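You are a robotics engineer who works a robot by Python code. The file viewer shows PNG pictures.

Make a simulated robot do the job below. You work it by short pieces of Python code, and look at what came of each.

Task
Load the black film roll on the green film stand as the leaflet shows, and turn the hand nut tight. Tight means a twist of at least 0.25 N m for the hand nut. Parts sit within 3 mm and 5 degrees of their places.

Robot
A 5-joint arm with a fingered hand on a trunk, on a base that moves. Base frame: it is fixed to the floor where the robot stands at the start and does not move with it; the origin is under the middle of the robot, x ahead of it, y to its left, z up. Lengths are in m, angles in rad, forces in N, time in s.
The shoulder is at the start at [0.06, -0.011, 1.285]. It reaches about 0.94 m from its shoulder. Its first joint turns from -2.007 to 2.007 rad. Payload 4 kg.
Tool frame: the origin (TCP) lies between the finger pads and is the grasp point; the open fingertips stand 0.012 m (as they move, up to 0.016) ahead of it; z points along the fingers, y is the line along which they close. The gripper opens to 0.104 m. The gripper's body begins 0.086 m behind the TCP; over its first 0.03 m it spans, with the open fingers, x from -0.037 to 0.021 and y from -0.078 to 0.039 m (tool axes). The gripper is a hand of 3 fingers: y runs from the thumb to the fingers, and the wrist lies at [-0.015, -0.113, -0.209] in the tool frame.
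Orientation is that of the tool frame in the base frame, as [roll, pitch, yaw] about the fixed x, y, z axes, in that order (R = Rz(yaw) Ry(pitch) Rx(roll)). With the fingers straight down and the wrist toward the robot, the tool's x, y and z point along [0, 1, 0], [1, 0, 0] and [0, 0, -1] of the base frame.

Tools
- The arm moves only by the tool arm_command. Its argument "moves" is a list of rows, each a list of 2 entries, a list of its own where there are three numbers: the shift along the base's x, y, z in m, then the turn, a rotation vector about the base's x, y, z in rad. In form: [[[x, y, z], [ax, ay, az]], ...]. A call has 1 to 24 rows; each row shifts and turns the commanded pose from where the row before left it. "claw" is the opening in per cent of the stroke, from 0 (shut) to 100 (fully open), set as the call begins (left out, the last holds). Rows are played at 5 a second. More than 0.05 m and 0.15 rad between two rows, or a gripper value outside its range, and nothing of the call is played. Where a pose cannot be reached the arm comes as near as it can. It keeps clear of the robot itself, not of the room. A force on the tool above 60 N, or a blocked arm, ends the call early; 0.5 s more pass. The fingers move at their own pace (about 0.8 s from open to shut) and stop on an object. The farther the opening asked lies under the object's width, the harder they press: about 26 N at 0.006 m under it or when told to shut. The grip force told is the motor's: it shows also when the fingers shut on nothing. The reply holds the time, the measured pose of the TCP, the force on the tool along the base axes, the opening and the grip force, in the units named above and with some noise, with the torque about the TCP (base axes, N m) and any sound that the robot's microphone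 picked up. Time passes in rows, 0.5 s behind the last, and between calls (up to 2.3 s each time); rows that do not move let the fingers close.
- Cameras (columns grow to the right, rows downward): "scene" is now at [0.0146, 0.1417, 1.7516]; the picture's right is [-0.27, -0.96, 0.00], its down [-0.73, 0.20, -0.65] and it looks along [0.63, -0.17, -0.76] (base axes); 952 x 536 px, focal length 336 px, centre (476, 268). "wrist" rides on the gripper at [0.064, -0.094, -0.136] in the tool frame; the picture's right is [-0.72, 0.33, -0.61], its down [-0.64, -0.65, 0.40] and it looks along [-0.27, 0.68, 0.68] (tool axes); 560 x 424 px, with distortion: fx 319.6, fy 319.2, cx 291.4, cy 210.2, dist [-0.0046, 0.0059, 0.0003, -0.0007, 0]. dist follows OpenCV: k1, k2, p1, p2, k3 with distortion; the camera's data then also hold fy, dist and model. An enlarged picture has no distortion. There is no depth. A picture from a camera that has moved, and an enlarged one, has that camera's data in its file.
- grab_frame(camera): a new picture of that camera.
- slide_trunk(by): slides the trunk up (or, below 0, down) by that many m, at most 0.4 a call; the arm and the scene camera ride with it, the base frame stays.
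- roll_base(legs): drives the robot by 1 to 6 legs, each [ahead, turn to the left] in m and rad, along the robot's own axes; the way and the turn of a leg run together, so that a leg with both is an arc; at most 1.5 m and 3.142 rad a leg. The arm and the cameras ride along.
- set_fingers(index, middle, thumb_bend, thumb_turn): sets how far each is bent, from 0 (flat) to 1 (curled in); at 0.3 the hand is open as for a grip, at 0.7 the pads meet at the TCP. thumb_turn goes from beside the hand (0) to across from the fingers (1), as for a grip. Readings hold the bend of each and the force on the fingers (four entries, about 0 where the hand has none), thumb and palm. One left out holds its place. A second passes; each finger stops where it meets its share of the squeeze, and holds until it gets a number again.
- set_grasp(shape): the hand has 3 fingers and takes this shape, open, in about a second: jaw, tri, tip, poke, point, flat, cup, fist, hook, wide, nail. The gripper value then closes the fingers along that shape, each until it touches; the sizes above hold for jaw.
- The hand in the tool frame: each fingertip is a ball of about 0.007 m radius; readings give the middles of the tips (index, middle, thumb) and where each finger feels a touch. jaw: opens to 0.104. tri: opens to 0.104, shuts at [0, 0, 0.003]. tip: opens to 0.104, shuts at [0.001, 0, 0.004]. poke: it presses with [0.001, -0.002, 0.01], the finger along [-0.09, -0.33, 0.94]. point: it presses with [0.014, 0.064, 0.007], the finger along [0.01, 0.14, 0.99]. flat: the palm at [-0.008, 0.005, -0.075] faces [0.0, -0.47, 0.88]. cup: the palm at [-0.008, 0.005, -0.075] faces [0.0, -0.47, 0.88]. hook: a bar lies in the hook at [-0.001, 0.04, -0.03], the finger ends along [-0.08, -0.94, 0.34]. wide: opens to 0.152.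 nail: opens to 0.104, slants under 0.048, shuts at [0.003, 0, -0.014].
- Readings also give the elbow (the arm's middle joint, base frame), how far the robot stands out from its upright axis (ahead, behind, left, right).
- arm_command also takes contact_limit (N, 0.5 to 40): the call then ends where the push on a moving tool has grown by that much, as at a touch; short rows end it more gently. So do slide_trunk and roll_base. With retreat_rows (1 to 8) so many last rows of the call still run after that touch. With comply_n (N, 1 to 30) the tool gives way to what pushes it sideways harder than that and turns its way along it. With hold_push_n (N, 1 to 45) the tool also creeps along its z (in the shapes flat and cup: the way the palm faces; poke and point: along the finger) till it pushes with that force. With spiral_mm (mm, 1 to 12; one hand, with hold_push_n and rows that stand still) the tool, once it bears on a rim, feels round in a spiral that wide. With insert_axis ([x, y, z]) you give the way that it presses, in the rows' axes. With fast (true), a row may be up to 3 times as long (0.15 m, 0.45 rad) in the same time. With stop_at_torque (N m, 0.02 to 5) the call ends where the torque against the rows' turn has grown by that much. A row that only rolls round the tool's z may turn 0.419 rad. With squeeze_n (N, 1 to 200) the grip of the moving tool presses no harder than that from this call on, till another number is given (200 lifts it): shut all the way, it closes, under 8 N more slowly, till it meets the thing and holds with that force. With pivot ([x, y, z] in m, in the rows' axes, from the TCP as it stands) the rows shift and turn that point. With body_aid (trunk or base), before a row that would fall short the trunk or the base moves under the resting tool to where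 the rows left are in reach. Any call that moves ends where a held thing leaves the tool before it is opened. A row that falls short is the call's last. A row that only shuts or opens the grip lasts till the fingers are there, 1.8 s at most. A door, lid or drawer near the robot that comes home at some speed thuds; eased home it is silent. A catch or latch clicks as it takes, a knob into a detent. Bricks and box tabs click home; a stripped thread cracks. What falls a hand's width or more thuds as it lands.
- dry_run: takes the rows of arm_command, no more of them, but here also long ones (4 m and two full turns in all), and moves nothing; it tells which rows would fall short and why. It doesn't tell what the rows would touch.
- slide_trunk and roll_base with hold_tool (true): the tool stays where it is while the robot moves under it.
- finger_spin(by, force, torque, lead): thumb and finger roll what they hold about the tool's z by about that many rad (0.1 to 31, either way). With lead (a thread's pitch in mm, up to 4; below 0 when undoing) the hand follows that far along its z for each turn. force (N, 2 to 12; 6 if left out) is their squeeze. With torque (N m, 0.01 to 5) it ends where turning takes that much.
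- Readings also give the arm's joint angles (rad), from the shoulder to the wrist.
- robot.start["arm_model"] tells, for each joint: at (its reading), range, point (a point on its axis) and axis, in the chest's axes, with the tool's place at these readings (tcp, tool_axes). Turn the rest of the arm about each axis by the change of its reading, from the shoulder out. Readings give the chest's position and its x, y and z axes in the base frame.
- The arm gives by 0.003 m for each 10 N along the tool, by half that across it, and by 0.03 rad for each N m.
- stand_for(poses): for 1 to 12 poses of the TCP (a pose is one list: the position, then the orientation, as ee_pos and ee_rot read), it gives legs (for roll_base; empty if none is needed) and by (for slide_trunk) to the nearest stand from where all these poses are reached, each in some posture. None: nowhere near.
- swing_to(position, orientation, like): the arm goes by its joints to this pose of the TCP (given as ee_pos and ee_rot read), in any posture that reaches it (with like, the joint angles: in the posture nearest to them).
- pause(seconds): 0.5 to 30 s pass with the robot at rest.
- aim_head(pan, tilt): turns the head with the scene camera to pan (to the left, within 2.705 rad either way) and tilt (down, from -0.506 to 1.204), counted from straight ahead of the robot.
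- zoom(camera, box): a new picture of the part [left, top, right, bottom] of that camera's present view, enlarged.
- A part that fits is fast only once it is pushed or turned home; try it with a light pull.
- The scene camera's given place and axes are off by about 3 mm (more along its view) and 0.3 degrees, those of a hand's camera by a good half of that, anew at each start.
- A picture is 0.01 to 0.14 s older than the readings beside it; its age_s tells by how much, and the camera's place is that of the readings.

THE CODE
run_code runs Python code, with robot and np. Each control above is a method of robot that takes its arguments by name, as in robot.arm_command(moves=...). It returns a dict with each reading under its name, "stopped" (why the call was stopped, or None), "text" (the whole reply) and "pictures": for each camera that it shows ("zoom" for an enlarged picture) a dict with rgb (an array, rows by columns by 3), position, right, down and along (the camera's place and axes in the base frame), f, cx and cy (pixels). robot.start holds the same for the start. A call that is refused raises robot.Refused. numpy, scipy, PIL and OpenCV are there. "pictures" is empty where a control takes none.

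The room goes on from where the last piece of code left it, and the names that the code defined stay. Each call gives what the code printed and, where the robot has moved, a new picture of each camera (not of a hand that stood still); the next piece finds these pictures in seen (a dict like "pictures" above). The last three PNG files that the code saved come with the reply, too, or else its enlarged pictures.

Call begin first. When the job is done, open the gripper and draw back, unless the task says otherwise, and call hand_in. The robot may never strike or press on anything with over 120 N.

Request:
begin()

```text
The code runs in /workdir/runs/start0.
clock: 0.0
ee_pos: [0.35, 0.0267, 0.616]
ee_rot: [2.143, -0.092, 1.641]
force: [0.2, 0.0, -0.1]
torque: [0.0, 0.0, 0.02]
grip_width: 0.1037
gripper_force: 0.0
shape: jaw
bend: [0.3, 0.3, 0.3, 0.97]
finger forces: [0.1, 0.0, 0.0, 0.0, 0.0, 0.0]
fingertips: [[0.006, 0.0583, 0.003], [-0.011, 0.0593, 0.004], [0.0003, -0.0593, 0.0023]]
joint angles: [-0.063, 2.59, 0.0, 0.918, 0.0, -2.009, 0.093]
elbow: [0.2063, -0.0005, 0.9771]
trunk travel left (down, up): [-0.798, 0.192]
robot x, y, heading: [0.0005, -0.013, 0.0]
stands out: [0.396, 0.286, 0.326, 0.326]
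chest position: [0.0003, -0.0111, 1.2856]
chest axes: [[1.0, 0.0003, 0.0], [-0.0003, 1.0, -0.0001], [0.0, 0.0001, 1.0]]
head pan, tilt: [-0.271, 0.864]
at 0 s; pictures: scene, wrist
```

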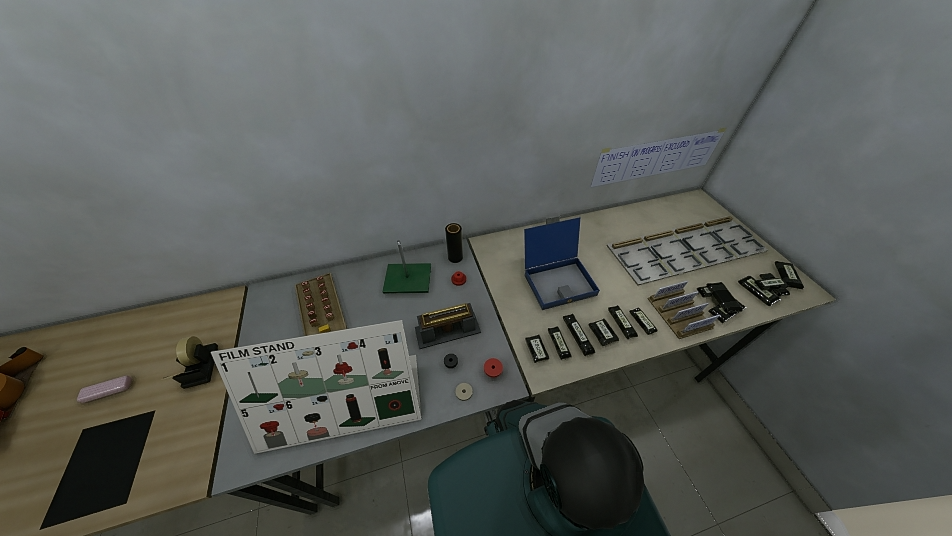

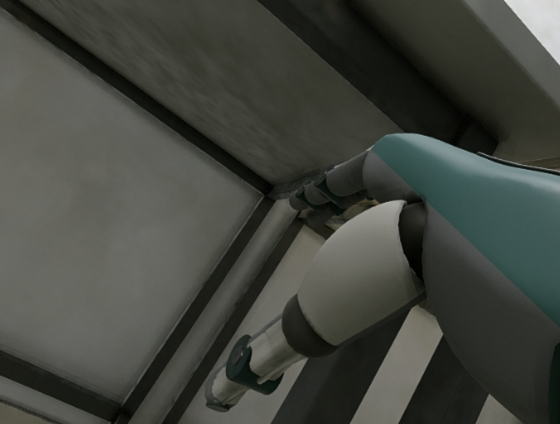

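```python
import json
print({k:v for k,v in robot.start.items() if k not in ('pictures','text')})
from PIL import Image
def save(p,name):
    Image.fromarray(p['rgb']).save(name)
r=robot.zoom(camera='scene',box=[200,310,440,460]); save(r['pictures']['zoom'],'z1.png')
print({k:v for k,v in r['pictures']['zoom'].items() if k!='rgb'}, r['pictures']['zoom']['rgb'].shape)
r=robot.zoom(camera='scene',box=[370,210,500,305]); save(r['pictures']['zoom'],'z2.png')
r=robot.zoom(camera='scene',box=[400,295,540,410]); save(r['pictures']['zoom'],'z3.png')
```

```text
{'stopped': None, 'clock': 0.0, 'ee_pos': [0.35, 0.0267, 0.616], 'ee_rot': [2.143, -0.092, 1.641], 'force': [0.2, 0.0, -0.1], 'torque': [0.0, 0.0, 0.02], 'grip_width': 0.1037, 'gripper_force': 0.0, 'shape': 'jaw', 'bend': [0.3, 0.3, 0.3, 0.97], 'finger forces': [0.1, 0.0, 0.0, 0.0, 0.0, 0.0], 'fingertips': [[0.006, 0.0583, 0.003], [-0.011, 0.0593, 0.004], [0.0003, -0.0593, 0.0023]], 'joint angles': [-0.063, 2.59, 0.0, 0.918, 0.0, -2.009, 0.093], 'elbow': [0.2063, -0.0005, 0.9771], 'trunk travel left (down, up)': [-0.798, 0.192], 'robot x, y, heading': [0.0005, -0.013, 0.0], 'stands out': [0.396, 0.286, 0.326, 0.326], 'chest position': [0.0003, -0.0111, 1.2856], 'chest axes': [[1.0, 0.0003, 0.0], [-0.0003, 1.0, -0.0001], [0.0, 0.0001, 1.0]], 'head pan, tilt': [-0.271, 0.864], 'arm_model': {'at': [-0.06213, 2.58972, 0.0, 0.91735, 0.0, -2.00835, 0.09233], 'range': [[-1.95477, 1.95477], [-0.31416, 2.70526], [0.0, 0.0], [0.03491, 2.56563], [0.0, 0.0], [-2.00713, 2.00713], [-3.00197, 3.00197]], 'point': [[0.06, -0.0001, -0.0999], [0.06, -0.0001, 0.0001], [0.1133, 0.0032, -0.0866], [0.2058, 0.009, -0.3085], [0.2001, 0.0087, -0.4279], [0.1141, 0.0033, -0.6531], [0.1838, 0.0077, -0.6481]], 'axis': [[0.0, 0.0001, -1.0], [-0.0622,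 0.9981, 0.0001], [0.0, 0.0, 0.0], [-0.0622, 0.9981, 0.0001], [0.0, 0.0, 0.0], [-0.0622, 0.9981, 0.0001], [0.9955, 0.062, 0.072]], 'slides': [False, False, False, False, False, False, False], 'tcp': [0.3497, 0.0363, -0.6698], 'tool_axes': [[-0.0685, 0.9934, 0.0921], [0.5466, -0.0399, 0.8365], [0.8346, 0.1077, -0.5402]]}}
{'position': array([0.0146, 0.1417, 1.7516]), 'right': array([-2.671e-01, -9.637e-01,  1.000e-04]), 'down': array([-0.7329,  0.2031, -0.6493]), 'along': array([ 0.6257, -0.1735, -0.7605]), 'f': 1198.7, 'cx': 1033.4, 'cy': -150.1, 'age_s': 0.033} (536, 952, 3)
at 0 s; pictures: z1.png, z2.png, z3.png
```

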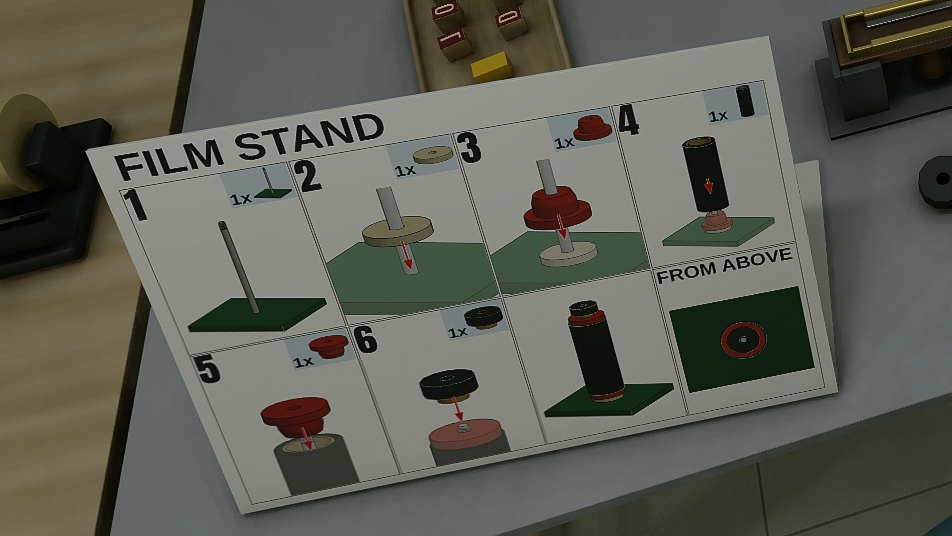

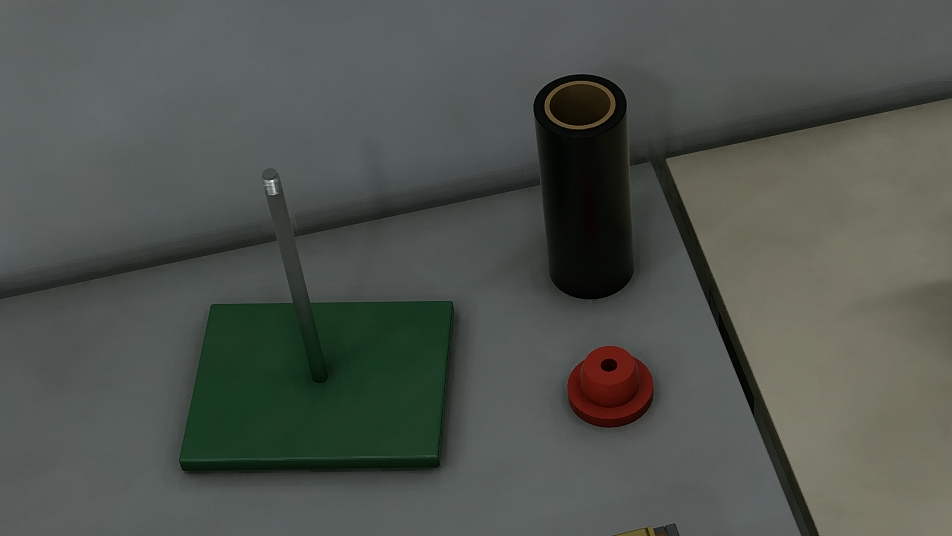

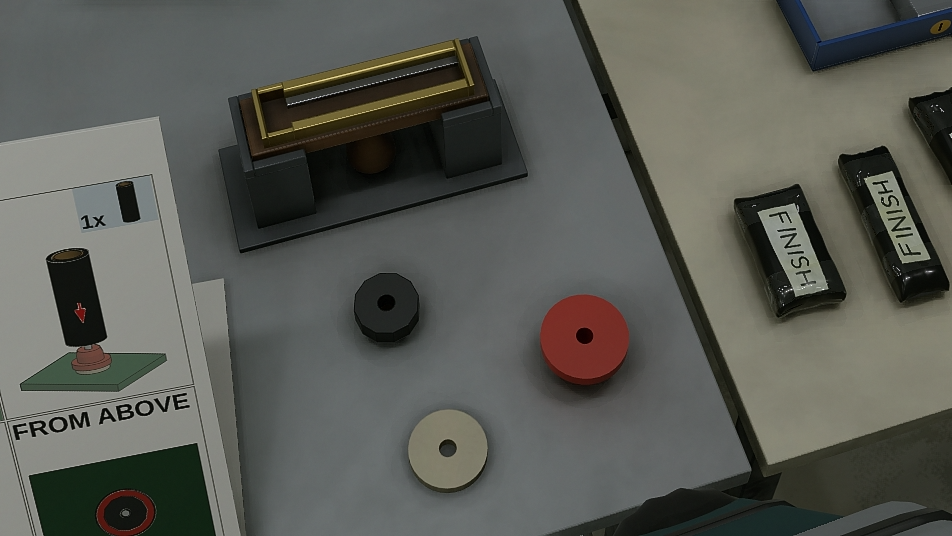

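```python
r=robot.zoom(camera='scene',box=[255,335,365,410]); save(r['pictures']['zoom'],'z1.png')
r=robot.zoom(camera='scene',box=[235,385,345,455]); save(r['pictures']['zoom'],'z2.png')
r=robot.zoom(camera='scene',box=[325,330,430,440]); save(r['pictures']['zoom'],'z3.png')
```

```text
at 0 s; pictures: z1.png, z2.png, z3.png
```

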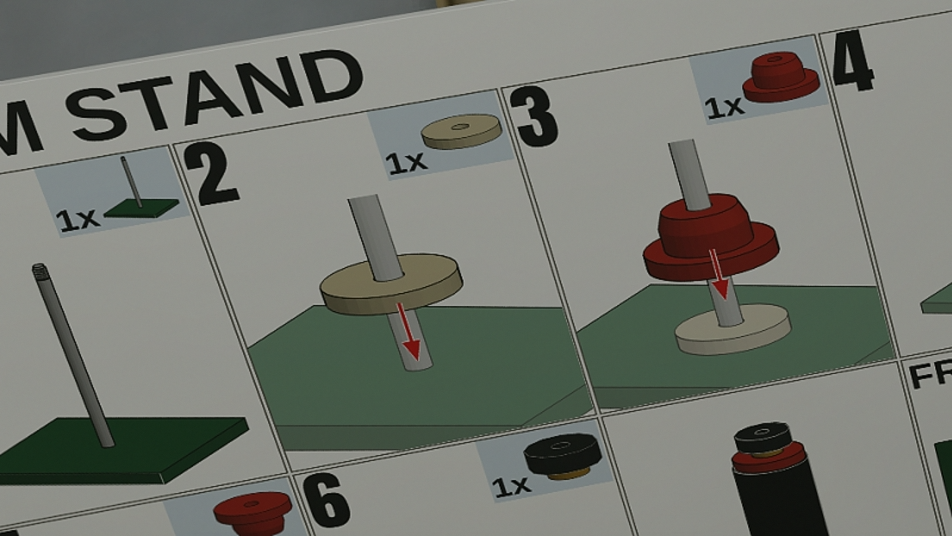

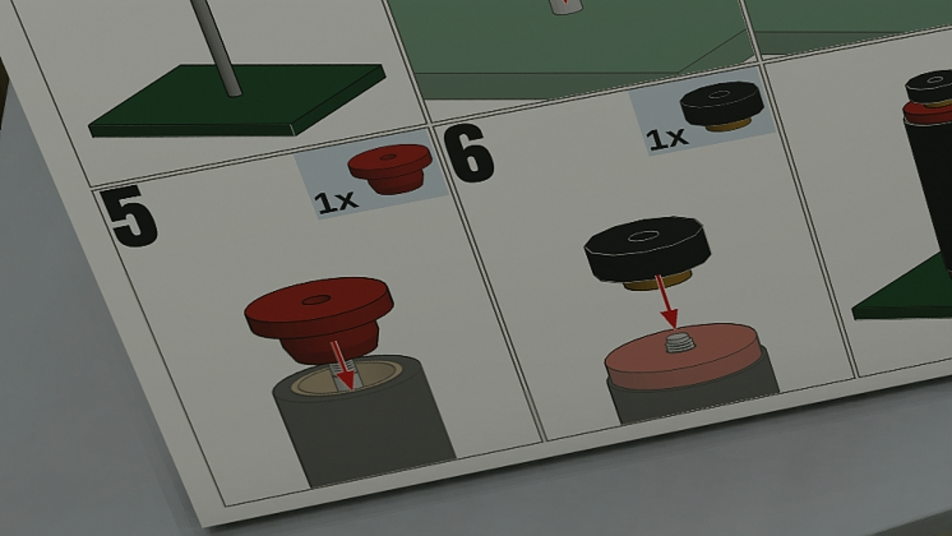

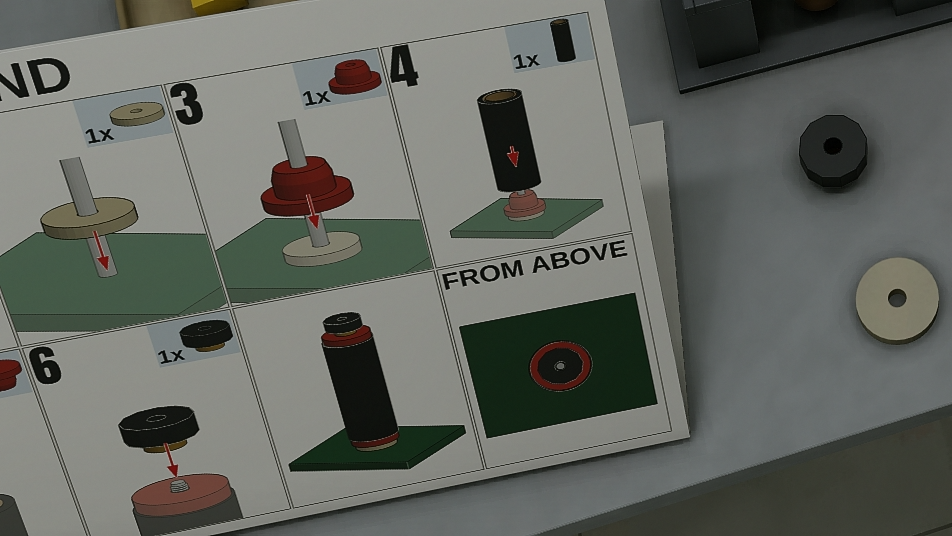

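```python
import cv2
from scipy.spatial.transform import Rotation as Rot
np.set_printoptions(precision=4,suppress=True,linewidth=150)
def ray(p,u,v):
    if 'dist' in p and p['dist'] is not None and np.any(np.array(p['dist'])!=0):
        K=np.array([[p['f'],0,p['cx']],[0,p.get('fy',p['f']),p['cy']],[0,0,1.]])
        x,y=cv2.undistortPoints(np.array([[[u,v]]],float),K,np.array(p['dist'],float))[0,0]
    else:
        x=(u-p['cx'])/p['f']; y=(v-p['cy'])/p.get('fy',p['f'])
    d=np.array(p['right'])*x+np.array(p['down'])*y+np.array(p['along'])
    return np.array(p['position'],float),d/np.linalg.norm(d)
def onz(p,u,v,z):
    o,d=ray(p,u,v); return o+d*(z-o[2])/d[2]
def proj(p,X):
    X=np.atleast_2d(X)-np.array(p['position'])
    c=np.stack([X@np.array(p['right']),X@np.array(p['down']),X@np.array(p['along'])],1)
    K=np.array([[p['f'],0,p['cx']],[0,p.get('fy',p['f']),p['cy']],[0,0,1.]])
    dist=np.array(p['dist'],float) if p.get('dist') is not None else np.zeros(5)
    return cv2.projectPoints(c,np.zeros(3),np.zeros(3),K,dist)[0][:,0,:]
def tri(rays):
    A=np.zeros((3,3));b=np.zeros(3)
    for o,d in rays:
        M=np.eye(3)-np.outer(d,d);A+=M;b+=M@o
    X=np.linalg.solve(A,b)
    return X,[float(np.linalg.norm(np.cross(X-o,d))) for o,d in rays]
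def zoom(cam,box,name=None):
    p=robot.zoom(camera=cam,box=[int(round(b)) for b in box])['pictures']['zoom']
    if name: save(p,name)
    return p
def grab(cam,name=None):
    p=robot.grab_frame(camera=cam)['pictures'][cam]
    if name: save(p,name)
    return p
A_far=zoom('scene',[370,210,500,305]); A_near=zoom('scene',[400,295,540,410]); A_full=grab('scene')
ims=[]
for pan,tilt in [(2.6,0.8),(-2.6,0.8),(1.4,0.8),(-1.4,0.8)]:
    robot.aim_head(pan=pan,tilt=tilt); ims.append(grab('scene')['rgb'])
Image.fromarray(np.vstack([np.hstack(ims[:2]),np.hstack(ims[2:])])).save('around.png')
r=robot.aim_head(pan=-0.271,tilt=0.864); print(r['text'])
for z in (0.72,0.78,0.85):
    print(z,onz(A_full,370,452,z),onz(A_full,530,395,z),onz(A_full,210,497,z),onz(A_full,468,238,z),onz(A_full,246,286,z))
```

```text
clock: 15.7
ee_pos: [0.3501, 0.0267, 0.616]
ee_rot: [2.143, -0.092, 1.641]
force: [0.4, -0.1, -0.1]
torque: [0.01, 0.0, 0.04]
grip_width: 0.1037
gripper_force: 0.0
shape: jaw
bend: [0.3, 0.3, 0.3, 0.97]
finger forces: [0.0, 0.0, 0.0, 0.0, 0.0, 0.0]
fingertips: [[0.006, 0.0583, 0.003], [-0.011, 0.0593, 0.004], [0.0003, -0.0593, 0.0023]]
joint angles: [-0.063, 2.59, 0.0, 0.918, 0.0, -2.009, 0.093]
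elbow: [0.2063, -0.0005, 0.9771]
trunk travel left (down, up): [-0.798, 0.192]
robot x, y, heading: [0.0005, -0.013, 0.0]
stands out: [0.396, 0.286, 0.326, 0.326]
chest position: [0.0003, -0.0111, 1.2856]
chest axes: [[1.0, 0.0003, 0.0], [-0.0003, 1.0, -0.0001], [0.0, 0.0001, 1.0]]
head pan, tilt: [-0.271, 0.862]
0.72 [0.2993 0.3656 0.72  ] [ 0.3276 -0.1164  0.72  ] [0.3036 0.7666 0.72  ] [ 1.0391 -0.106   0.72  ] [1.0126 0.7877 0.72  ]
0.78 [0.2827 0.3526 0.78  ] [ 0.3094 -0.1014  0.78  ] [0.2868 0.7303 0.78  ] [ 0.9795 -0.0916  0.78  ] [0.9545 0.7501 0.78  ]
0.85 [0.2634 0.3374 0.85  ] [ 0.2881 -0.0838  0.85  ] [0.2672 0.6879 0.85  ] [ 0.91   -0.0748  0.85  ] [0.8868 0.7063 0.85  ]
at 16 s; pictures: scene, wrist, around.png
```

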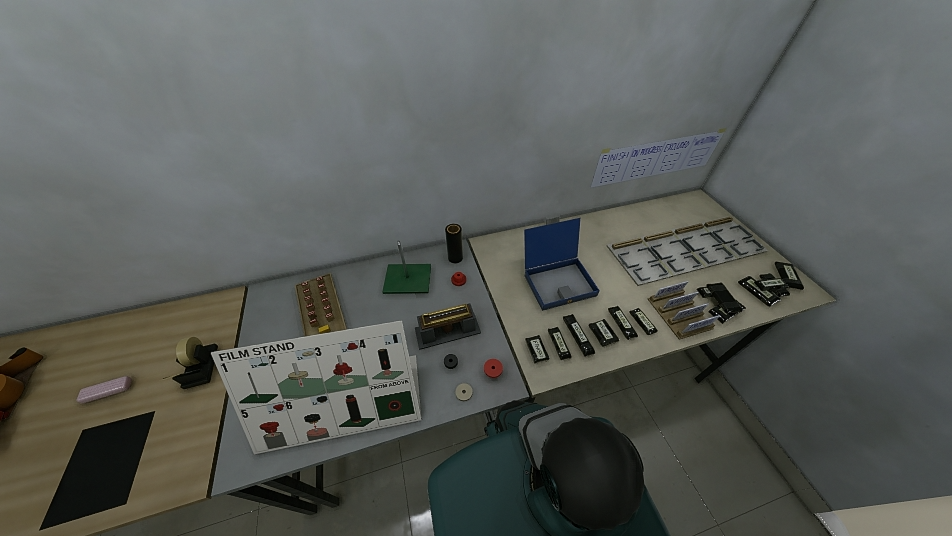

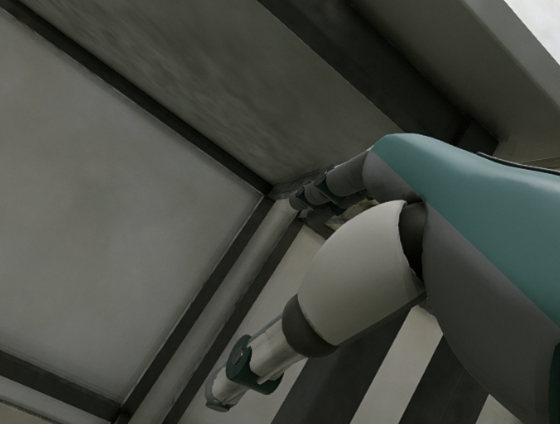

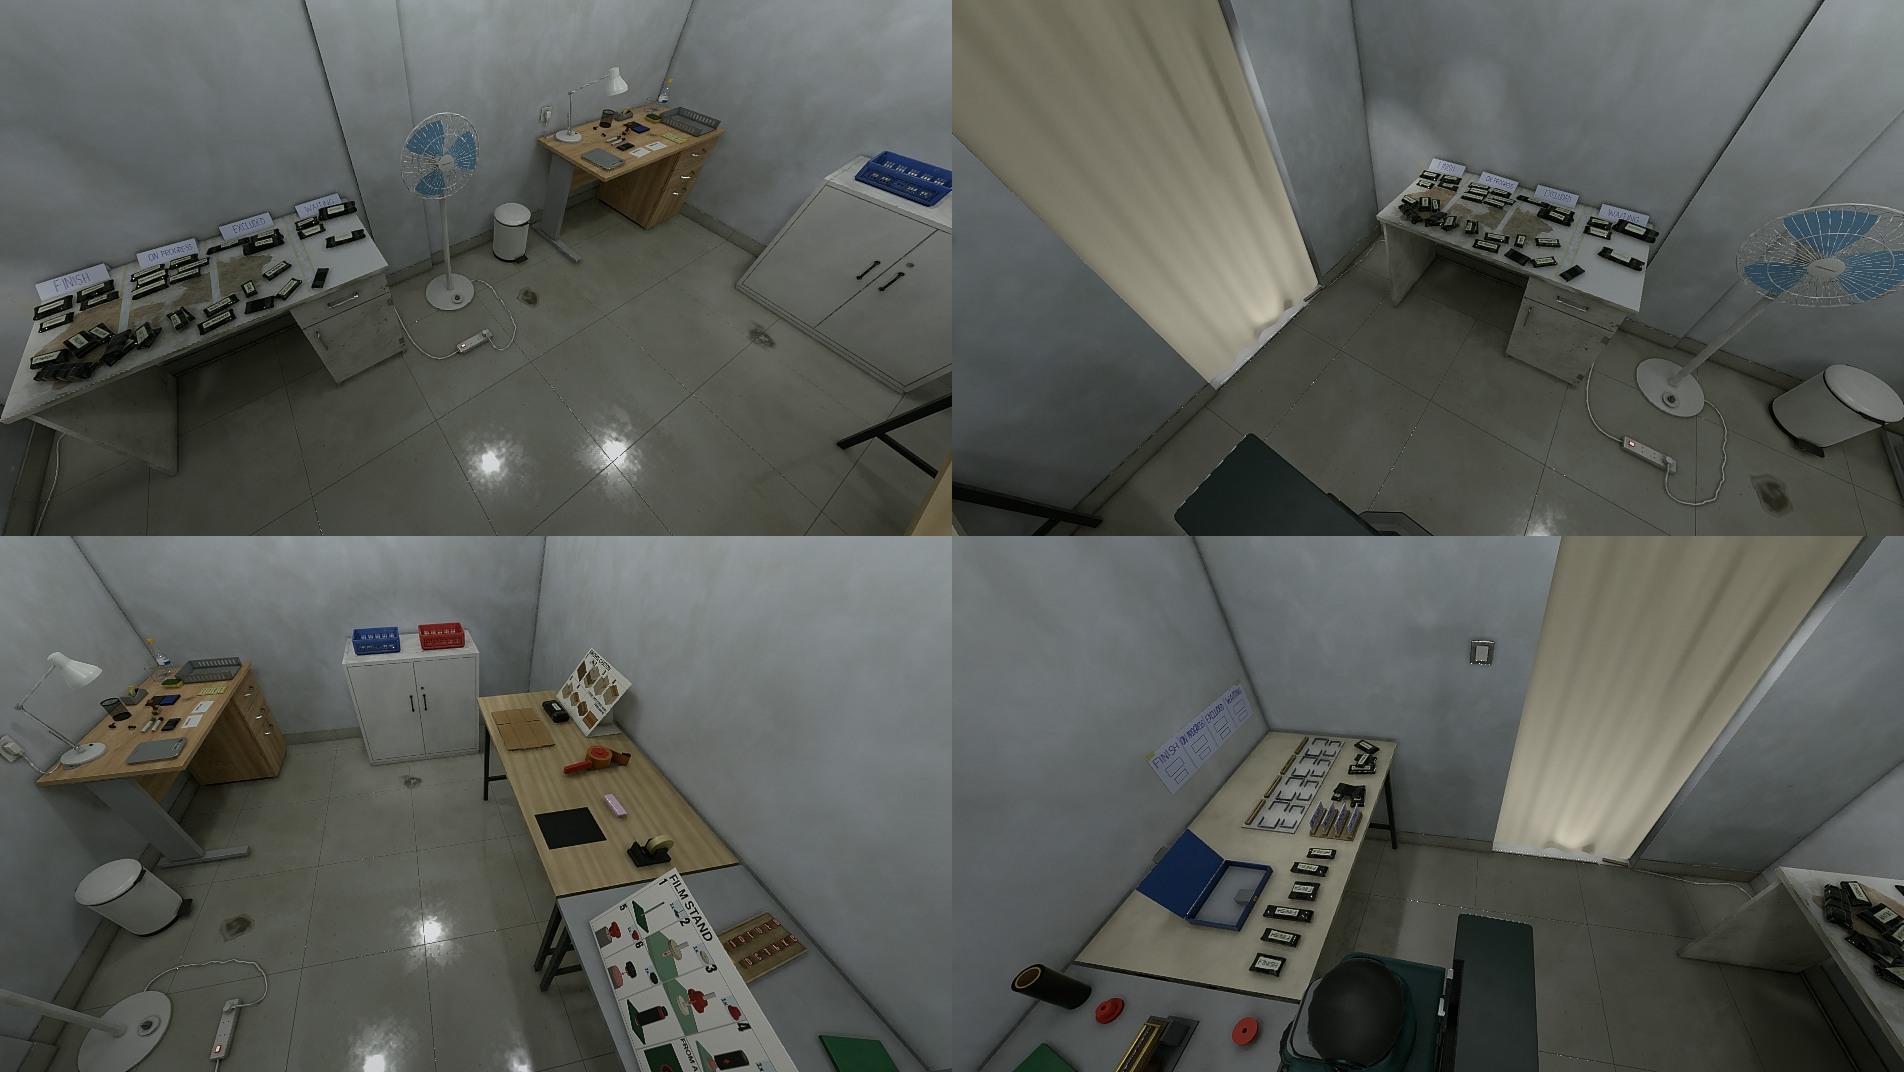

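```python
r=robot.roll_base(legs=[[-0.35,0]]); print(r['text'])
r=robot.aim_head(pan=-0.1,tilt=0.75)
B_full=grab('scene')
def zoomat(cam,full,X,w=100,name=None):
    u,v=proj(full,X)[0]; H,W=full['rgb'].shape[:2]; h=w*H/W
    return zoom(cam,[u-w/2,v-h/2,u+w/2,v+h/2],name)
B_far=zoomat('scene',B_full,onz(A_full,432,262,0.78),150,'z1.png')
B_near=zoomat('scene',B_full,onz(A_full,468,365,0.78),150,'z2.png')
```

```text
clock: 18.0
ee_pos: [0.002, 0.0265, 0.6149]
ee_rot: [2.146, -0.093, 1.648]
force: [-0.8, 0.1, -0.7]
torque: [-0.02, 0.0, 0.01]
grip_width: 0.1037
gripper_force: 0.1
shape: jaw
bend: [0.3, 0.3, 0.3, 0.97]
finger forces: [0.0, 0.0, 0.0, 0.1, 0.0, 0.0]
fingertips: [[0.006, 0.0583, 0.003], [-0.011, 0.0593, 0.004], [0.0003, -0.0593, 0.0023]]
joint angles: [-0.063, 2.59, 0.0, 0.916, 0.0, -2.009, 0.093]
elbow: [-0.1415, -0.001, 0.9762]
trunk travel left (down, up): [-0.798, 0.192]
robot x, y, heading: [-0.3456, -0.0091, 0.004]
stands out: [0.397, 0.286, 0.326, 0.326]
chest position: [-0.3464, -0.012, 1.2855]
chest axes: [[1.0, 0.006, -0.0011], [-0.006, 1.0, -0.0001], [0.0011, 0.0001, 1.0]]
head pan, tilt: [-0.271, 0.862]
at 19 s; pictures: scene, wrist, z1.png, z2.png
```

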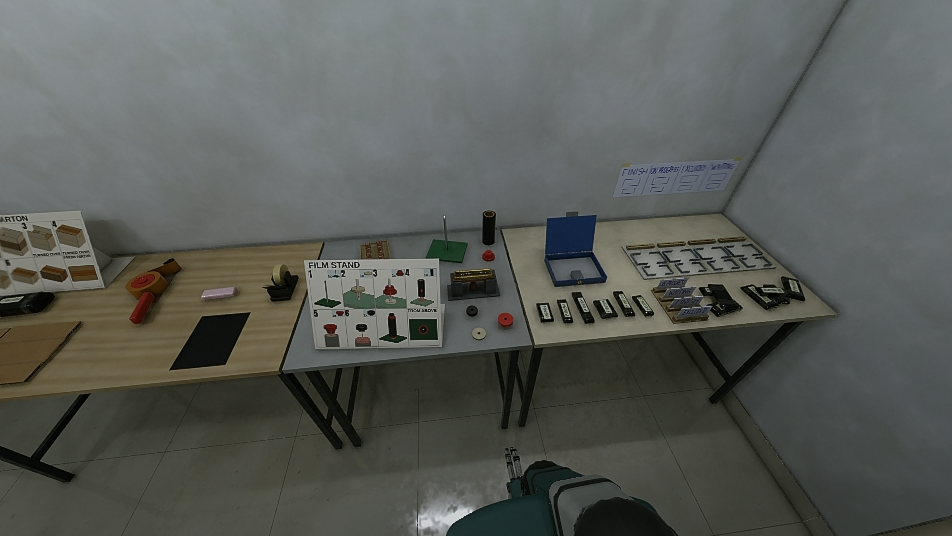

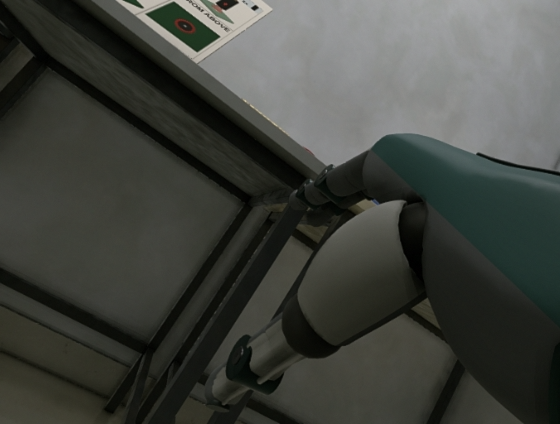

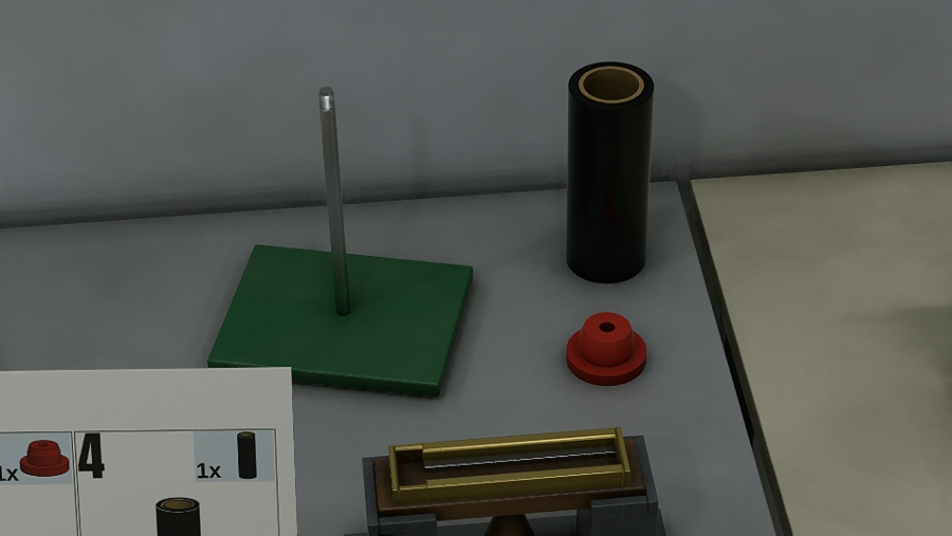

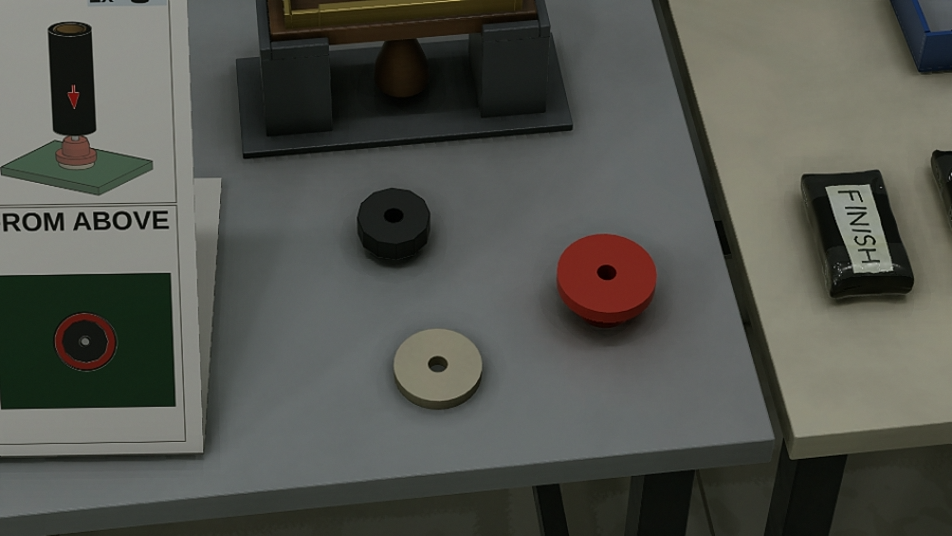

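```python
pts={
'rodtop':(A_far,270,174,B_far,326,91),
'rodbase':(A_far,319.5,378,B_far,343,311),
'plateFL_far':(A_far,211,305,B_far,255,245),
'plateFR_far':(A_far,453,302,B_far,473,266),
'plate_nearR':(A_far,439,458,B_far,439,388),
'rolltop':(A_far,580,105,B_far,611,85),
'cone1top':(A_far,609,365,B_far,607,327),
'nut':(A_near,386,302,B_near,394,215),
'cone2':(A_near,585,336,B_near,607,272),
'washer':(A_near,448,448,B_near,438,364),
'tablecorner':(A_near,751,470,B_near,774,439),
'planeBaseL':(A_near,241,250,B_near,244,155),
'planeBaseR':(A_near,527,175,B_near,572,127),
'planeTopR':(A_near,460,41,B_far,621,428),
'planeTopL':(A_near,253,91,B_far,389,446),
}
P={}
for k,(a,u,v,b,u2,v2) in pts.items():
    P[k],e=tri([ray(a,u,v),ray(b,u2,v2)]); print(k,P[k],np.round(e,4))
print('leaf',tri([ray(A_full,402,320),ray(B_full,439,259)]),tri([ray(A_full,211,351),ray(B_full,304,260)]),tri([ray(A_full,421,420),ray(B_full,442,347)]))
print('bluebox lid',tri([ray(A_full,525,228),ray(B_full,547,217)]))
def diam(p,u1,u2,v,z): return np.linalg.norm(onz(p,u1,v,z)-onz(p,u2,v,z))
print('washer',diam(A_near,408,488,448,P['washer'][2]),diam(A_near,439,457,448,P['washer'][2]))
print('cone2',diam(A_near,540.5,629.5,336,P['cone2'][2]),diam(A_near,576,594,336,P['cone2'][2]))
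print('nut',diam(A_near,354,419,302,P['nut'][2]),diam(A_near,377,395,302,P['nut'][2]))
print('roll',diam(A_far,533,627,105,P['rolltop'][2]),diam(A_far,549,611,105,P['rolltop'][2]))
print('cone1',diam(A_far,584,634,365,P['cone1top'][2]),diam(A_far,580,639,385,P['cone1top'][2]-0.02))
print('rod',diam(A_far,262,279,180,P['rodtop'][2]))
```

```text
rodtop [0.8171 0.1755 0.9906] [0.0014 0.0014]
rodbase [0.8129 0.1756 0.8115] [0.0016 0.0016]
plateFL_far [0.8966 0.2364 0.8085] [0.0015 0.0015]
plateFR_far [0.8544 0.0819 0.811 ] [0.0014 0.0014]
plate_nearR [0.7366 0.1136 0.8029] [0.0012 0.0012]
rolltop [ 0.8786 -0.0164  0.9415] [0.0012 0.0012]
cone1top [ 0.7646 -0.0028  0.8234] [0.0012 0.0012]
nut [0.4575 0.0952 0.8185] [0.0015 0.0015]
cone2 [ 0.3984 -0.0182  0.8274] [0.0012 0.0012]
washer [0.3614 0.0793 0.8058] [0.0013 0.0013]
tablecorner [ 0.3028 -0.0947  0.7971] [0.0011 0.0011]
planeBaseL [0.5282 0.1793 0.7994] [0.0012 0.0012]
planeBaseR [ 0.5313 -0.0194  0.8001] [0.0014 0.0014]
planeTopR [0.586  0.0123 0.8974] [0.001 0.001]
planeTopL [0.5845 0.15   0.8965] [0.0011 0.0011]
leaf (array([0.4747, 0.1969, 1.0575]), [0.0016463435591636817, 0.001646343559163599]) (array([0.5035, 0.6165, 1.0633]), [0.0015358703072247458, 0.0015358703072246586]) (array([0.3167, 0.2082, 0.807 ]), [0.0020068902311604613, 0.002006890231160418])
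bluebox lid (array([ 0.7673, -0.2363,  0.9889]), [0.00010370685531534394, 0.00010370685531509193])
washer 0.04845032479138734 0.010901323077994273
cone2 0.055244854482710846 0.011173116636857066
nut 0.04134917725926559 0.011450540614227253
roll 0.058793571340280626 0.03877873854330094
cone1 0.031699739247379136 0.03787575178218953
rod 0.00962593430439071
at 19 s; pictures: none, as the robot has not moved
```

```python
from scipy.optimize import least_squares
AM=robot.start['arm_model']; J=[0,1,3,5,6]
q0=np.array(AM['at']); PT=np.array(AM['point']); AX=np.array(AM['axis']); RG=np.array(AM['range'])
T0=np.array(AM['tcp']); R0=np.array(AM['tool_axes']).T
U_,_,V_=np.linalg.svd(R0); R0=U_@V_
def fk_c(q5,pts=False):
    R=np.eye(3);t=np.zeros(3);out=[]
    for qi,j in zip(q5,J):
        out.append(R@PT[j]+t)
        Rj=Rot.from_rotvec(AX[j]/np.linalg.norm(AX[j])*(qi-q0[j])).as_matrix()
        t=t+R@(PT[j]-Rj@PT[j]); R=R@Rj
    if pts: return R@T0+t,R@R0,out
    return R@T0+t,R@R0
def chest(s): return np.array(s['chest position']),np.array(s['chest axes']).T
def fk(q5,ch):
    p,R,o=fk_c(q5,True); return ch[0]+ch[1]@p,ch[1]@R,[ch[0]+ch[1]@x for x in o]
def q5(s): return np.array(s['joint angles'])[J]
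def q7(q): 
    a=np.zeros(7);a[J]=q;return a.tolist()
def Rm(s): return Rot.from_euler('xyz',s['ee_rot']).as_matrix()
def pos(s): return np.array(s['ee_pos'])
def ik(p,u,ch,qi=None):
    u=np.array(u,float);u/=np.linalg.norm(u)
    def f(q):
        pp,R,_=fk(q,ch); return np.r_[pp-p,0.3*(R@u-[0,0,1])]
    best=None
    for g in ([qi] if qi is not None else [])+[[0,1.0,1.3,0.2,0.0],[0,1.0,1.3,0.2,1.2],[0,1.0,1.3,0.2,-1.2]]:
        g=np.clip(g,RG[J,0]+1e-3,RG[J,1]-1e-3)
        r=least_squares(f,g,bounds=(RG[J,0],RG[J,1]))
        if best is None or r.cost<best.cost: best=r
        if r.cost<1e-10: break
    return best.x,fk(best.x,ch)[1],np.sqrt(2*best.cost)
def uvec(deg): return np.array([np.sin(np.radians(deg)),0,-np.cos(np.radians(deg))])
S=robot.pause(seconds=0.5)
ch=chest(S); print(fk(q5(S),ch)[:2],pos(S),Rm(S))
qt,Rt,e=ik(np.array([0.10,0,1.05]),uvec(0),ch); print(qt,Rt,e)
for a in np.linspace(0,1,9):
    p,R,o=fk(q5(S)*(1-a)+qt*a,ch); print(p,o[2],o[3])
ch0=chest(robot.start)
for name,p in [('washer',[0.361,0.079,0.81]),('rodtop',[0.815,0.175,1.02]),('rodbase',[0.815,0.175,0.82]),('roll',[0.879,-0.016,0.9]),('rollup',[0.815,0.175,1.13])]:
    for th in (0,35,60,90):
        q,R,e=ik(np.array(p),uvec(th),ch0); o=fk(q,ch0)[2]; print(name,th,q,round(e,4),'elbow',o[2],'wrist',o[3])
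```

```text
(array([0.0007, 0.0268, 0.6152]), array([[-0.0751,  0.5471,  0.8337],
       [ 0.9929, -0.0367,  0.1135],
       [ 0.0927,  0.8363, -0.5404]])) [0.0015 0.0265 0.6153] [[-0.0768  0.5467  0.8338]
 [ 0.9928 -0.0351  0.1145]
 [ 0.0919  0.8366 -0.54  ]]
[ 0.0151  0.3393  2.5447 -0.3883 -0.    ] [[ 0.0094  1.     -0.    ]
 [ 1.     -0.0094 -0.    ]
 [-0.     -0.     -1.    ]] 1.5265741158578713e-06
[0.0007 0.0268 0.6152] [-0.1426 -0.0014  0.9765] [-0.2346 -0.0078  0.6319]
[0.1041 0.0296 0.6322] [-0.0627  0.0019  1.0291] [-0.1277 -0.002   0.6785]
[0.1865 0.0295 0.6721] [-0.0005  0.0027  1.1019] [-0.038   0.0009  0.7473]
[0.243  0.0266 0.7298] [0.0391 0.0015 1.1891] [0.0293 0.0011 0.8326]
[0.2704 0.0219 0.7988] [ 0.053  -0.0013  1.2839] [ 0.071  -0.0008  0.9277]
[0.2676 0.0159 0.8721] [ 0.04   -0.0049  1.3787] [ 0.0857 -0.004   1.025 ]
[0.2359 0.0098 0.9426] [ 0.0011 -0.0085  1.4662] [ 0.0742 -0.0078  1.1171]
[0.1783 0.0042 1.0038] [-0.0605 -0.0114  1.5394] [ 0.0396 -0.0113  1.1971]
[0.1  0.   1.05] [-0.1401 -0.0129  1.5927] [-0.0136 -0.014   1.2592]
washer 0 [-0.243   1.2741  2.3618 -1.1402 -0.    ] 0.0 elbow [0.3859 0.0696 1.3491] wrist [0.2545 0.037  1.0192]
washer 35 [-0.1743  1.5121  2.3285 -1.5567  0.8608] 0.0 elbow [0.3961 0.0481 1.2683] wrist [0.1995 0.0134 0.9728]
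washer 60 [-0.1689  1.7897  2.1519 -1.96    1.2363] 0.0 elbow [0.3788 0.0432 1.1755] wrist [0.1537 0.0047 0.9016]
washer 90 [-0.4167  1.9608  0.6364  2.0071 -1.5797] 0.0488 elbow [0.3343 0.1102 1.1221] wrist [0.5314 0.1975 0.838 ]
rodtop 0 [-0.2221  1.2352  0.8225  0.438  -0.    ] 0.0 elbow [0.3849 0.0622 1.3622] wrist [0.7076 0.1352 1.2292]
rodtop 35 [-0.1944  1.1238  1.2023 -0.0422  0.8608] 0.0 elbow [0.3764 0.0512 1.3987] wrist [0.6549 0.1061 1.1828]
rodtop 60 [-0.1923  1.1739  1.364  -0.5564  1.2363] 0.0 elbow [0.3817 0.0515 1.3824] wrist [0.6095 0.0959 1.1116]
rodtop 90 [-0.1961  1.4184  1.2327 -1.0803  1.5707] 0.0 elbow [0.3949 0.0554 1.3003] wrist [0.591  0.0944 1.005 ]
rodbase 0 [-0.2217  1.8345  0.2147  0.4287  0.0027] 0.012 elbow [0.3704 0.0588 1.1611] wrist [0.6943 0.132  1.031 ]
rodbase 35 [-0.1944  1.676   0.7011 -0.0932  0.8608] 0.0 elbow [0.3876 0.0534 1.2129] wrist [0.6549 0.1061 0.9828]
rodbase 60 [-0.1923  1.776   0.7515 -0.5459  1.2363] 0.0 elbow [0.3789 0.051  1.1799] wrist [0.6095 0.0959 0.9116]
rodbase 90 [-0.1951  2.1789  0.2147 -0.7875  1.5657] 0.0225 elbow [0.3126 0.0388 1.0611] wrist [0.5761 0.0909 0.8265]
roll 0 [0.0254 1.7157 0.2147 0.525  0.0061] 0.025 elbow [ 0.3906 -0.0195  1.1997] wrist [ 0.7357 -0.0281  1.1099]
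roll 35 [0.0509 1.5928 0.6058 0.0853 0.8608] 0.0 elbow [ 0.3983 -0.0283  1.2408] wrist [ 0.7069 -0.0439  1.0628]
roll 60 [ 0.053   1.6204  0.7932 -0.4321  1.2363] 0.0 elbow [ 0.3969 -0.0289  1.2315] wrist [ 0.6604 -0.0428  0.9916]
roll 90 [ 0.0497  2.0604  0.2147 -0.6928  1.5691] 0.0081 elbow [ 0.3419 -0.0251  1.0931] wrist [ 0.636  -0.0396  0.8919]
rollup 0 [-0.2221  1.0686  0.8249  0.6023 -0.    ] 0.0 elbow [0.368  0.0584 1.4163] wrist [0.7076 0.1352 1.3392]
rollup 35 [-0.1944  0.9176  1.2534  0.1129  0.8608] 0.0 elbow [0.347  0.0454 1.4622] wrist [0.6549 0.1061 1.2928]
rollup 60 [-0.1923  0.9269  1.4792 -0.4245  1.2363] 0.0 elbow [0.3487 0.0451 1.4595] wrist [0.6095 0.0959 1.2216]
rollup 90 [-0.1961  1.1291  1.4585 -1.0168  1.5707] 0.0 elbow [0.3769 0.0518 1.397 ] wrist [0.591  0.0944 1.115 ]
at 20 s; pictures: scene, wrist
```

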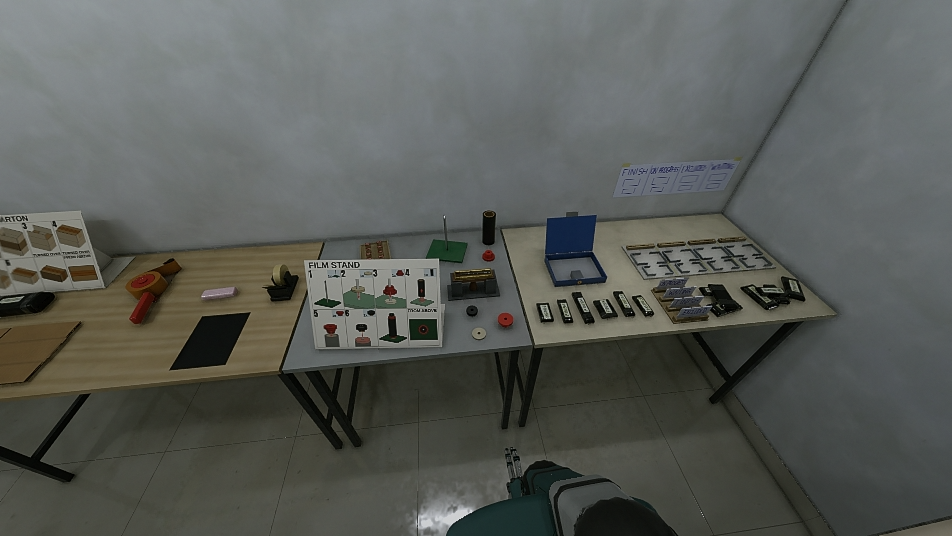

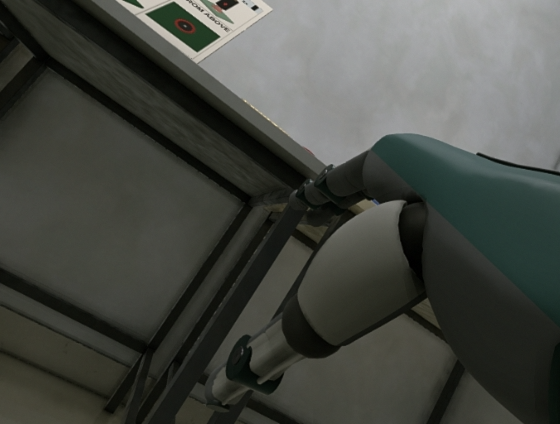

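```python
def brief(r):
    print('t',r['clock'],'p',r['ee_pos'],'up_tool',np.round(Rm(r)[2],3),'F',r['force'],'T',r['torque'],'w',r['grip_width'],'gf',r['gripper_force'],'ff',r['finger forces'],'stopped',r['stopped'])
    extra=[l for l in r['text'].split('\n') if l.split(':')[0] not in ('clock','ee_pos','ee_rot','force','torque','grip_width','gripper_force','shape','bend','finger forces','fingertips','joint angles','elbow','trunk travel left (down, up)','robot x, y, heading','stands out','chest position','chest axes','head pan, tilt')]
    if extra: print('   ',extra)
def plan(s,p1,u1=None,step=0.03,astep=0.1,verbose=False):
    ch=chest(s); p0=pos(s); Rs=Rm(s); u0=Rs[2].copy(); p1=np.array(p1,float)
    u1=u0 if u1 is None else np.array(u1,float)/np.linalg.norm(u1)
    off=p0-fk(q5(s),ch)[0]
    _,R1,_=ik(p1-off,u1,ch,q5(s))
    ang=np.linalg.norm(Rot.from_matrix(R1@Rs.T).as_rotvec())
    n=int(max(1,np.ceil(np.linalg.norm(p1-p0)/step),np.ceil(ang/astep)))
    rows=[];q=q5(s);pp=p0;Rp=Rs;emax=0
    for i in range(1,n+1):
        a=i/n; p=p0+(p1-p0)*a; u=u0*(1-a)+u1*a
        q,R,e=ik(p-off,u,ch,q); emax=max(emax,e)
        if verbose: print(p,q,round(e,4),fk(q,ch)[2][3])
        rows.append([(p-pp).tolist(),Rot.from_matrix(R@Rp.T).as_rotvec().tolist()]); pp=p;Rp=R
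    return rows,emax
Z=[[0,0,0],[0,0,0]]
def goto(p1,u1=None,step=0.03,astep=0.1,quiet=False,**kw):
    global S
    rows,e=plan(S,p1,u1,step,astep)
    if e>0.002: raise Exception('unreachable %.4f'%e)
    for i in range(0,len(rows),24):
        S=robot.arm_command(moves=rows[i:i+24],**kw)
        if S['stopped']: break
    if not quiet or S['stopped']: brief(S)
    return S
rows,e=plan(S,[0.13,0.02,1.02],uvec(0),verbose=True); print(len(rows),e)
print(robot.dry_run(moves=rows)['text'])
```

```text
[0.0101 0.0261 0.6423] [-0.0615  2.443   1.1382 -2.0071  0.0907] 0.0159 [-0.216  -0.0066  0.6643]
[0.0186 0.0256 0.6693] [-0.0593  2.2794  1.3845 -2.0071  0.0865] 0.0217 [-0.1997 -0.0057  0.7098]
[0.0272 0.0252 0.6962] [-0.0565  2.1351  1.5964 -2.0071  0.0813] 0.0196 [-0.188  -0.0052  0.7565]
[0.0358 0.0248 0.7232] [-0.0534  2.0111  1.7728 -2.0071  0.076 ] 0.0119 [-0.18   -0.0051  0.8002]
[0.0443 0.0243 0.7502] [-0.05    1.9022  1.9231 -2.0071  0.0708] 0.0002 [-0.1748 -0.0052  0.8408]
[0.0529 0.0239 0.7772] [-0.0478  1.7708  2.0581 -1.9401  0.0657] 0.0 [-0.1595 -0.0046  0.8832]
[0.0615 0.0235 0.8042] [-0.0458  1.6328  2.1777 -1.8494  0.0603] 0.0 [-0.1427 -0.004   0.9253]
[0.07   0.023  0.8311] [-0.0439  1.4872  2.2808 -1.7342  0.0546] 0.0 [-0.1249 -0.0034  0.9669]
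[0.0786 0.0226 0.8581] [-0.0421  1.3339  2.3658 -1.5937  0.0484] 0.0 [-0.106  -0.0027  1.0077]
[0.0872 0.0222 0.8851] [-0.0405  1.1749  2.4307 -1.4285  0.0418] 0.0 [-0.0863 -0.0021  1.0476]
[0.0957 0.0217 0.9121] [-0.039   1.0146  2.4741 -1.2422  0.0346] 0.0 [-0.0661 -0.0015  1.0863]
[0.1043 0.0213 0.9391] [-0.0376  0.8594  2.495  -1.0411  0.027 ] 0.0 [-0.0455 -0.001   1.1238]
[0.1129 0.0209 0.966 ] [-0.0363  0.7164  2.4943 -0.8334  0.0187] 0.0 [-0.0247 -0.0004  1.1601]
[0.1214 0.0204 0.993 ] [-0.0351  0.5915  2.4739 -0.6272  0.0097] 0.0 [-0.004   0.0001  1.1951]
[0.13 0.02 1.02] [-0.0341  0.4877  2.4367 -0.4286 -0.    ] 0.0 [0.0164 0.0007 1.2291]
15 0.021712266520848306
would fall short: row 1, 2, 3, 4, 5, 6, 7, 8, 9, 10, 11, 12, 15 (row 1: joint 4 at its end (1 is at the shoulder); short by 0.027 m and 0.07 rad; another posture of the arm reaches the last pose; with body_aid the robot looks for a place from which the rows are in reach)
fingertips at the last pose, as now bent (base frame): [[0.188, 0.029, 1.018], [0.19, 0.012, 1.017], [0.071, 0.018, 1.019]]
at 20 s; pictures: scene, wrist
```

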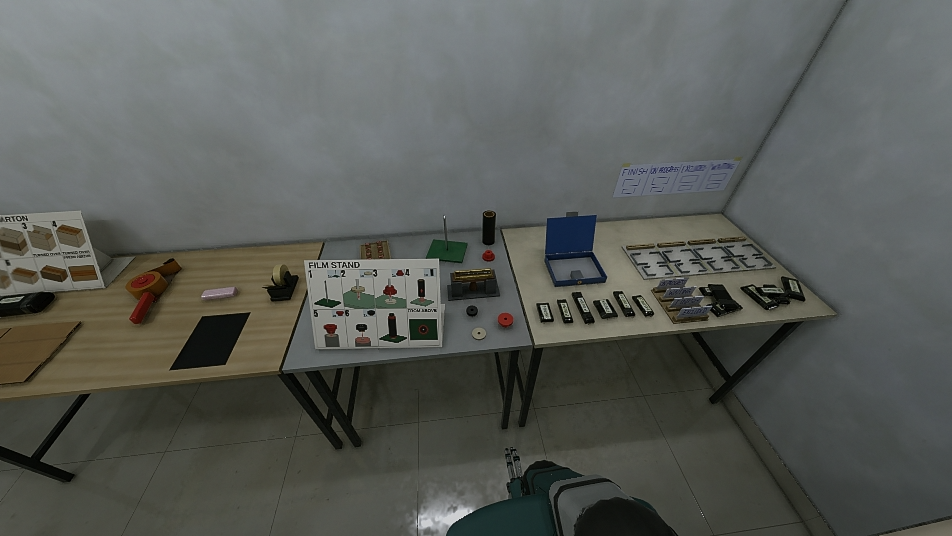

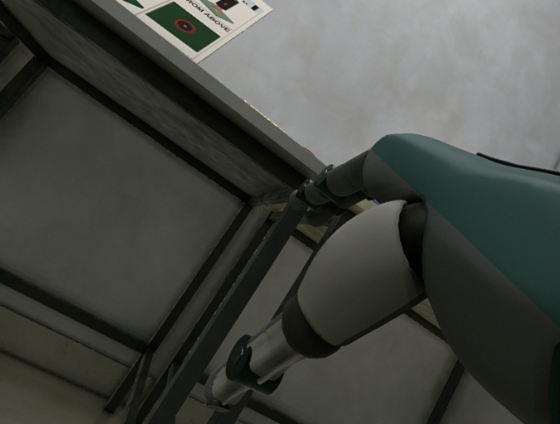

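```python
def jrows(s,qs,step=0.04,astep=0.12,verbose=False):
    ch=chest(s); q=q5(s); pp,Rp,_=fk(q,ch); rows=[]
    for q1 in qs:
        q1=np.array(q1,float)
        for n in range(1,60):
            tmp=[];p_,R_=pp,Rp;ok=True
            for i in range(1,n+1):
                p,R,o=fk(q+(q1-q)*i/n,ch); d=p-p_; w=Rot.from_matrix(R@R_.T).as_rotvec()
                if np.linalg.norm(d)>step or np.linalg.norm(w)>astep: ok=False;break
                tmp.append(([d.tolist(),w.tolist()],p,o[3])); p_,R_=p,R
            if ok: break
        rows+=[t[0] for t in tmp]; pp,Rp=p_,R_; q=q1
        if verbose:
            for t in tmp: print(t[1],t[2])
    return rows
qa,_,e=ik(np.array([0.07,0.02,0.70]),[0,0.4,-0.9],chest(S)); print(qa,e)
qb,_,e=ik(np.array([0.11,0.02,0.85]),[0,0.15,-1],chest(S)); print(qb,e)
qc,_,e=ik(np.array([0.17,0.02,1.0]),[0,0,-1],chest(S)); print(qc,e)
rows=jrows(S,[qa,qb,qc],verbose=True); print(len(rows))
print(robot.dry_run(moves=rows)['text'])
```

```text
[-0.0399  1.8095  1.8719 -1.6038 -0.    ] 1.5000689381544401e-09
[-0.0353  1.1489  2.2922 -1.0942 -0.    ] 1.5000956271135872e-09
[-0.0299  0.6005  2.2938 -0.3986 -0.    ] 1.4999518148694737e-09
[0.0317 0.0268 0.6174] [-0.2004 -0.0058  0.6618]
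[0.0549 0.026  0.6276] [-0.1706 -0.0045  0.6989]
[0.0695 0.0246 0.6451] [-0.1464 -0.0037  0.7425]
[0.0747 0.0226 0.6695] [-0.1285 -0.0034  0.7916]
[0.07 0.02 0.7 ] [-0.1178 -0.0037  0.8451]
[0.0902 0.0206 0.7265] [-0.0895 -0.0026  0.8815]
[0.1044 0.0209 0.7555] [-0.0668 -0.0018  0.92  ]
[0.1124 0.0208 0.7862] [-0.0497 -0.0012  0.9598]
[0.1142 0.0205 0.818 ] [-0.0383 -0.001   1.0001]
[0.11 0.02 0.85] [-0.0325 -0.001   1.0401]
[0.1295 0.0204 0.8753] [-0.0074 -0.0002  1.0696]
[0.1454 0.0205 0.9034] [0.0144 0.0003 1.1016]
[0.1576 0.0205 0.9338] [0.0325 0.0007 1.1359]
[0.1659 0.0203 0.9661] [0.0468 0.0009 1.1719]
[0.17 0.02 1.  ] [0.0571 0.0009 1.2092]
15
every row is in reach
fingertips at the last pose, as now bent (base frame): [[0.228, 0.028, 0.998], [0.23, 0.011, 0.997], [0.112, 0.018, 0.998]]
at 20 s; pictures: scene, wrist
```

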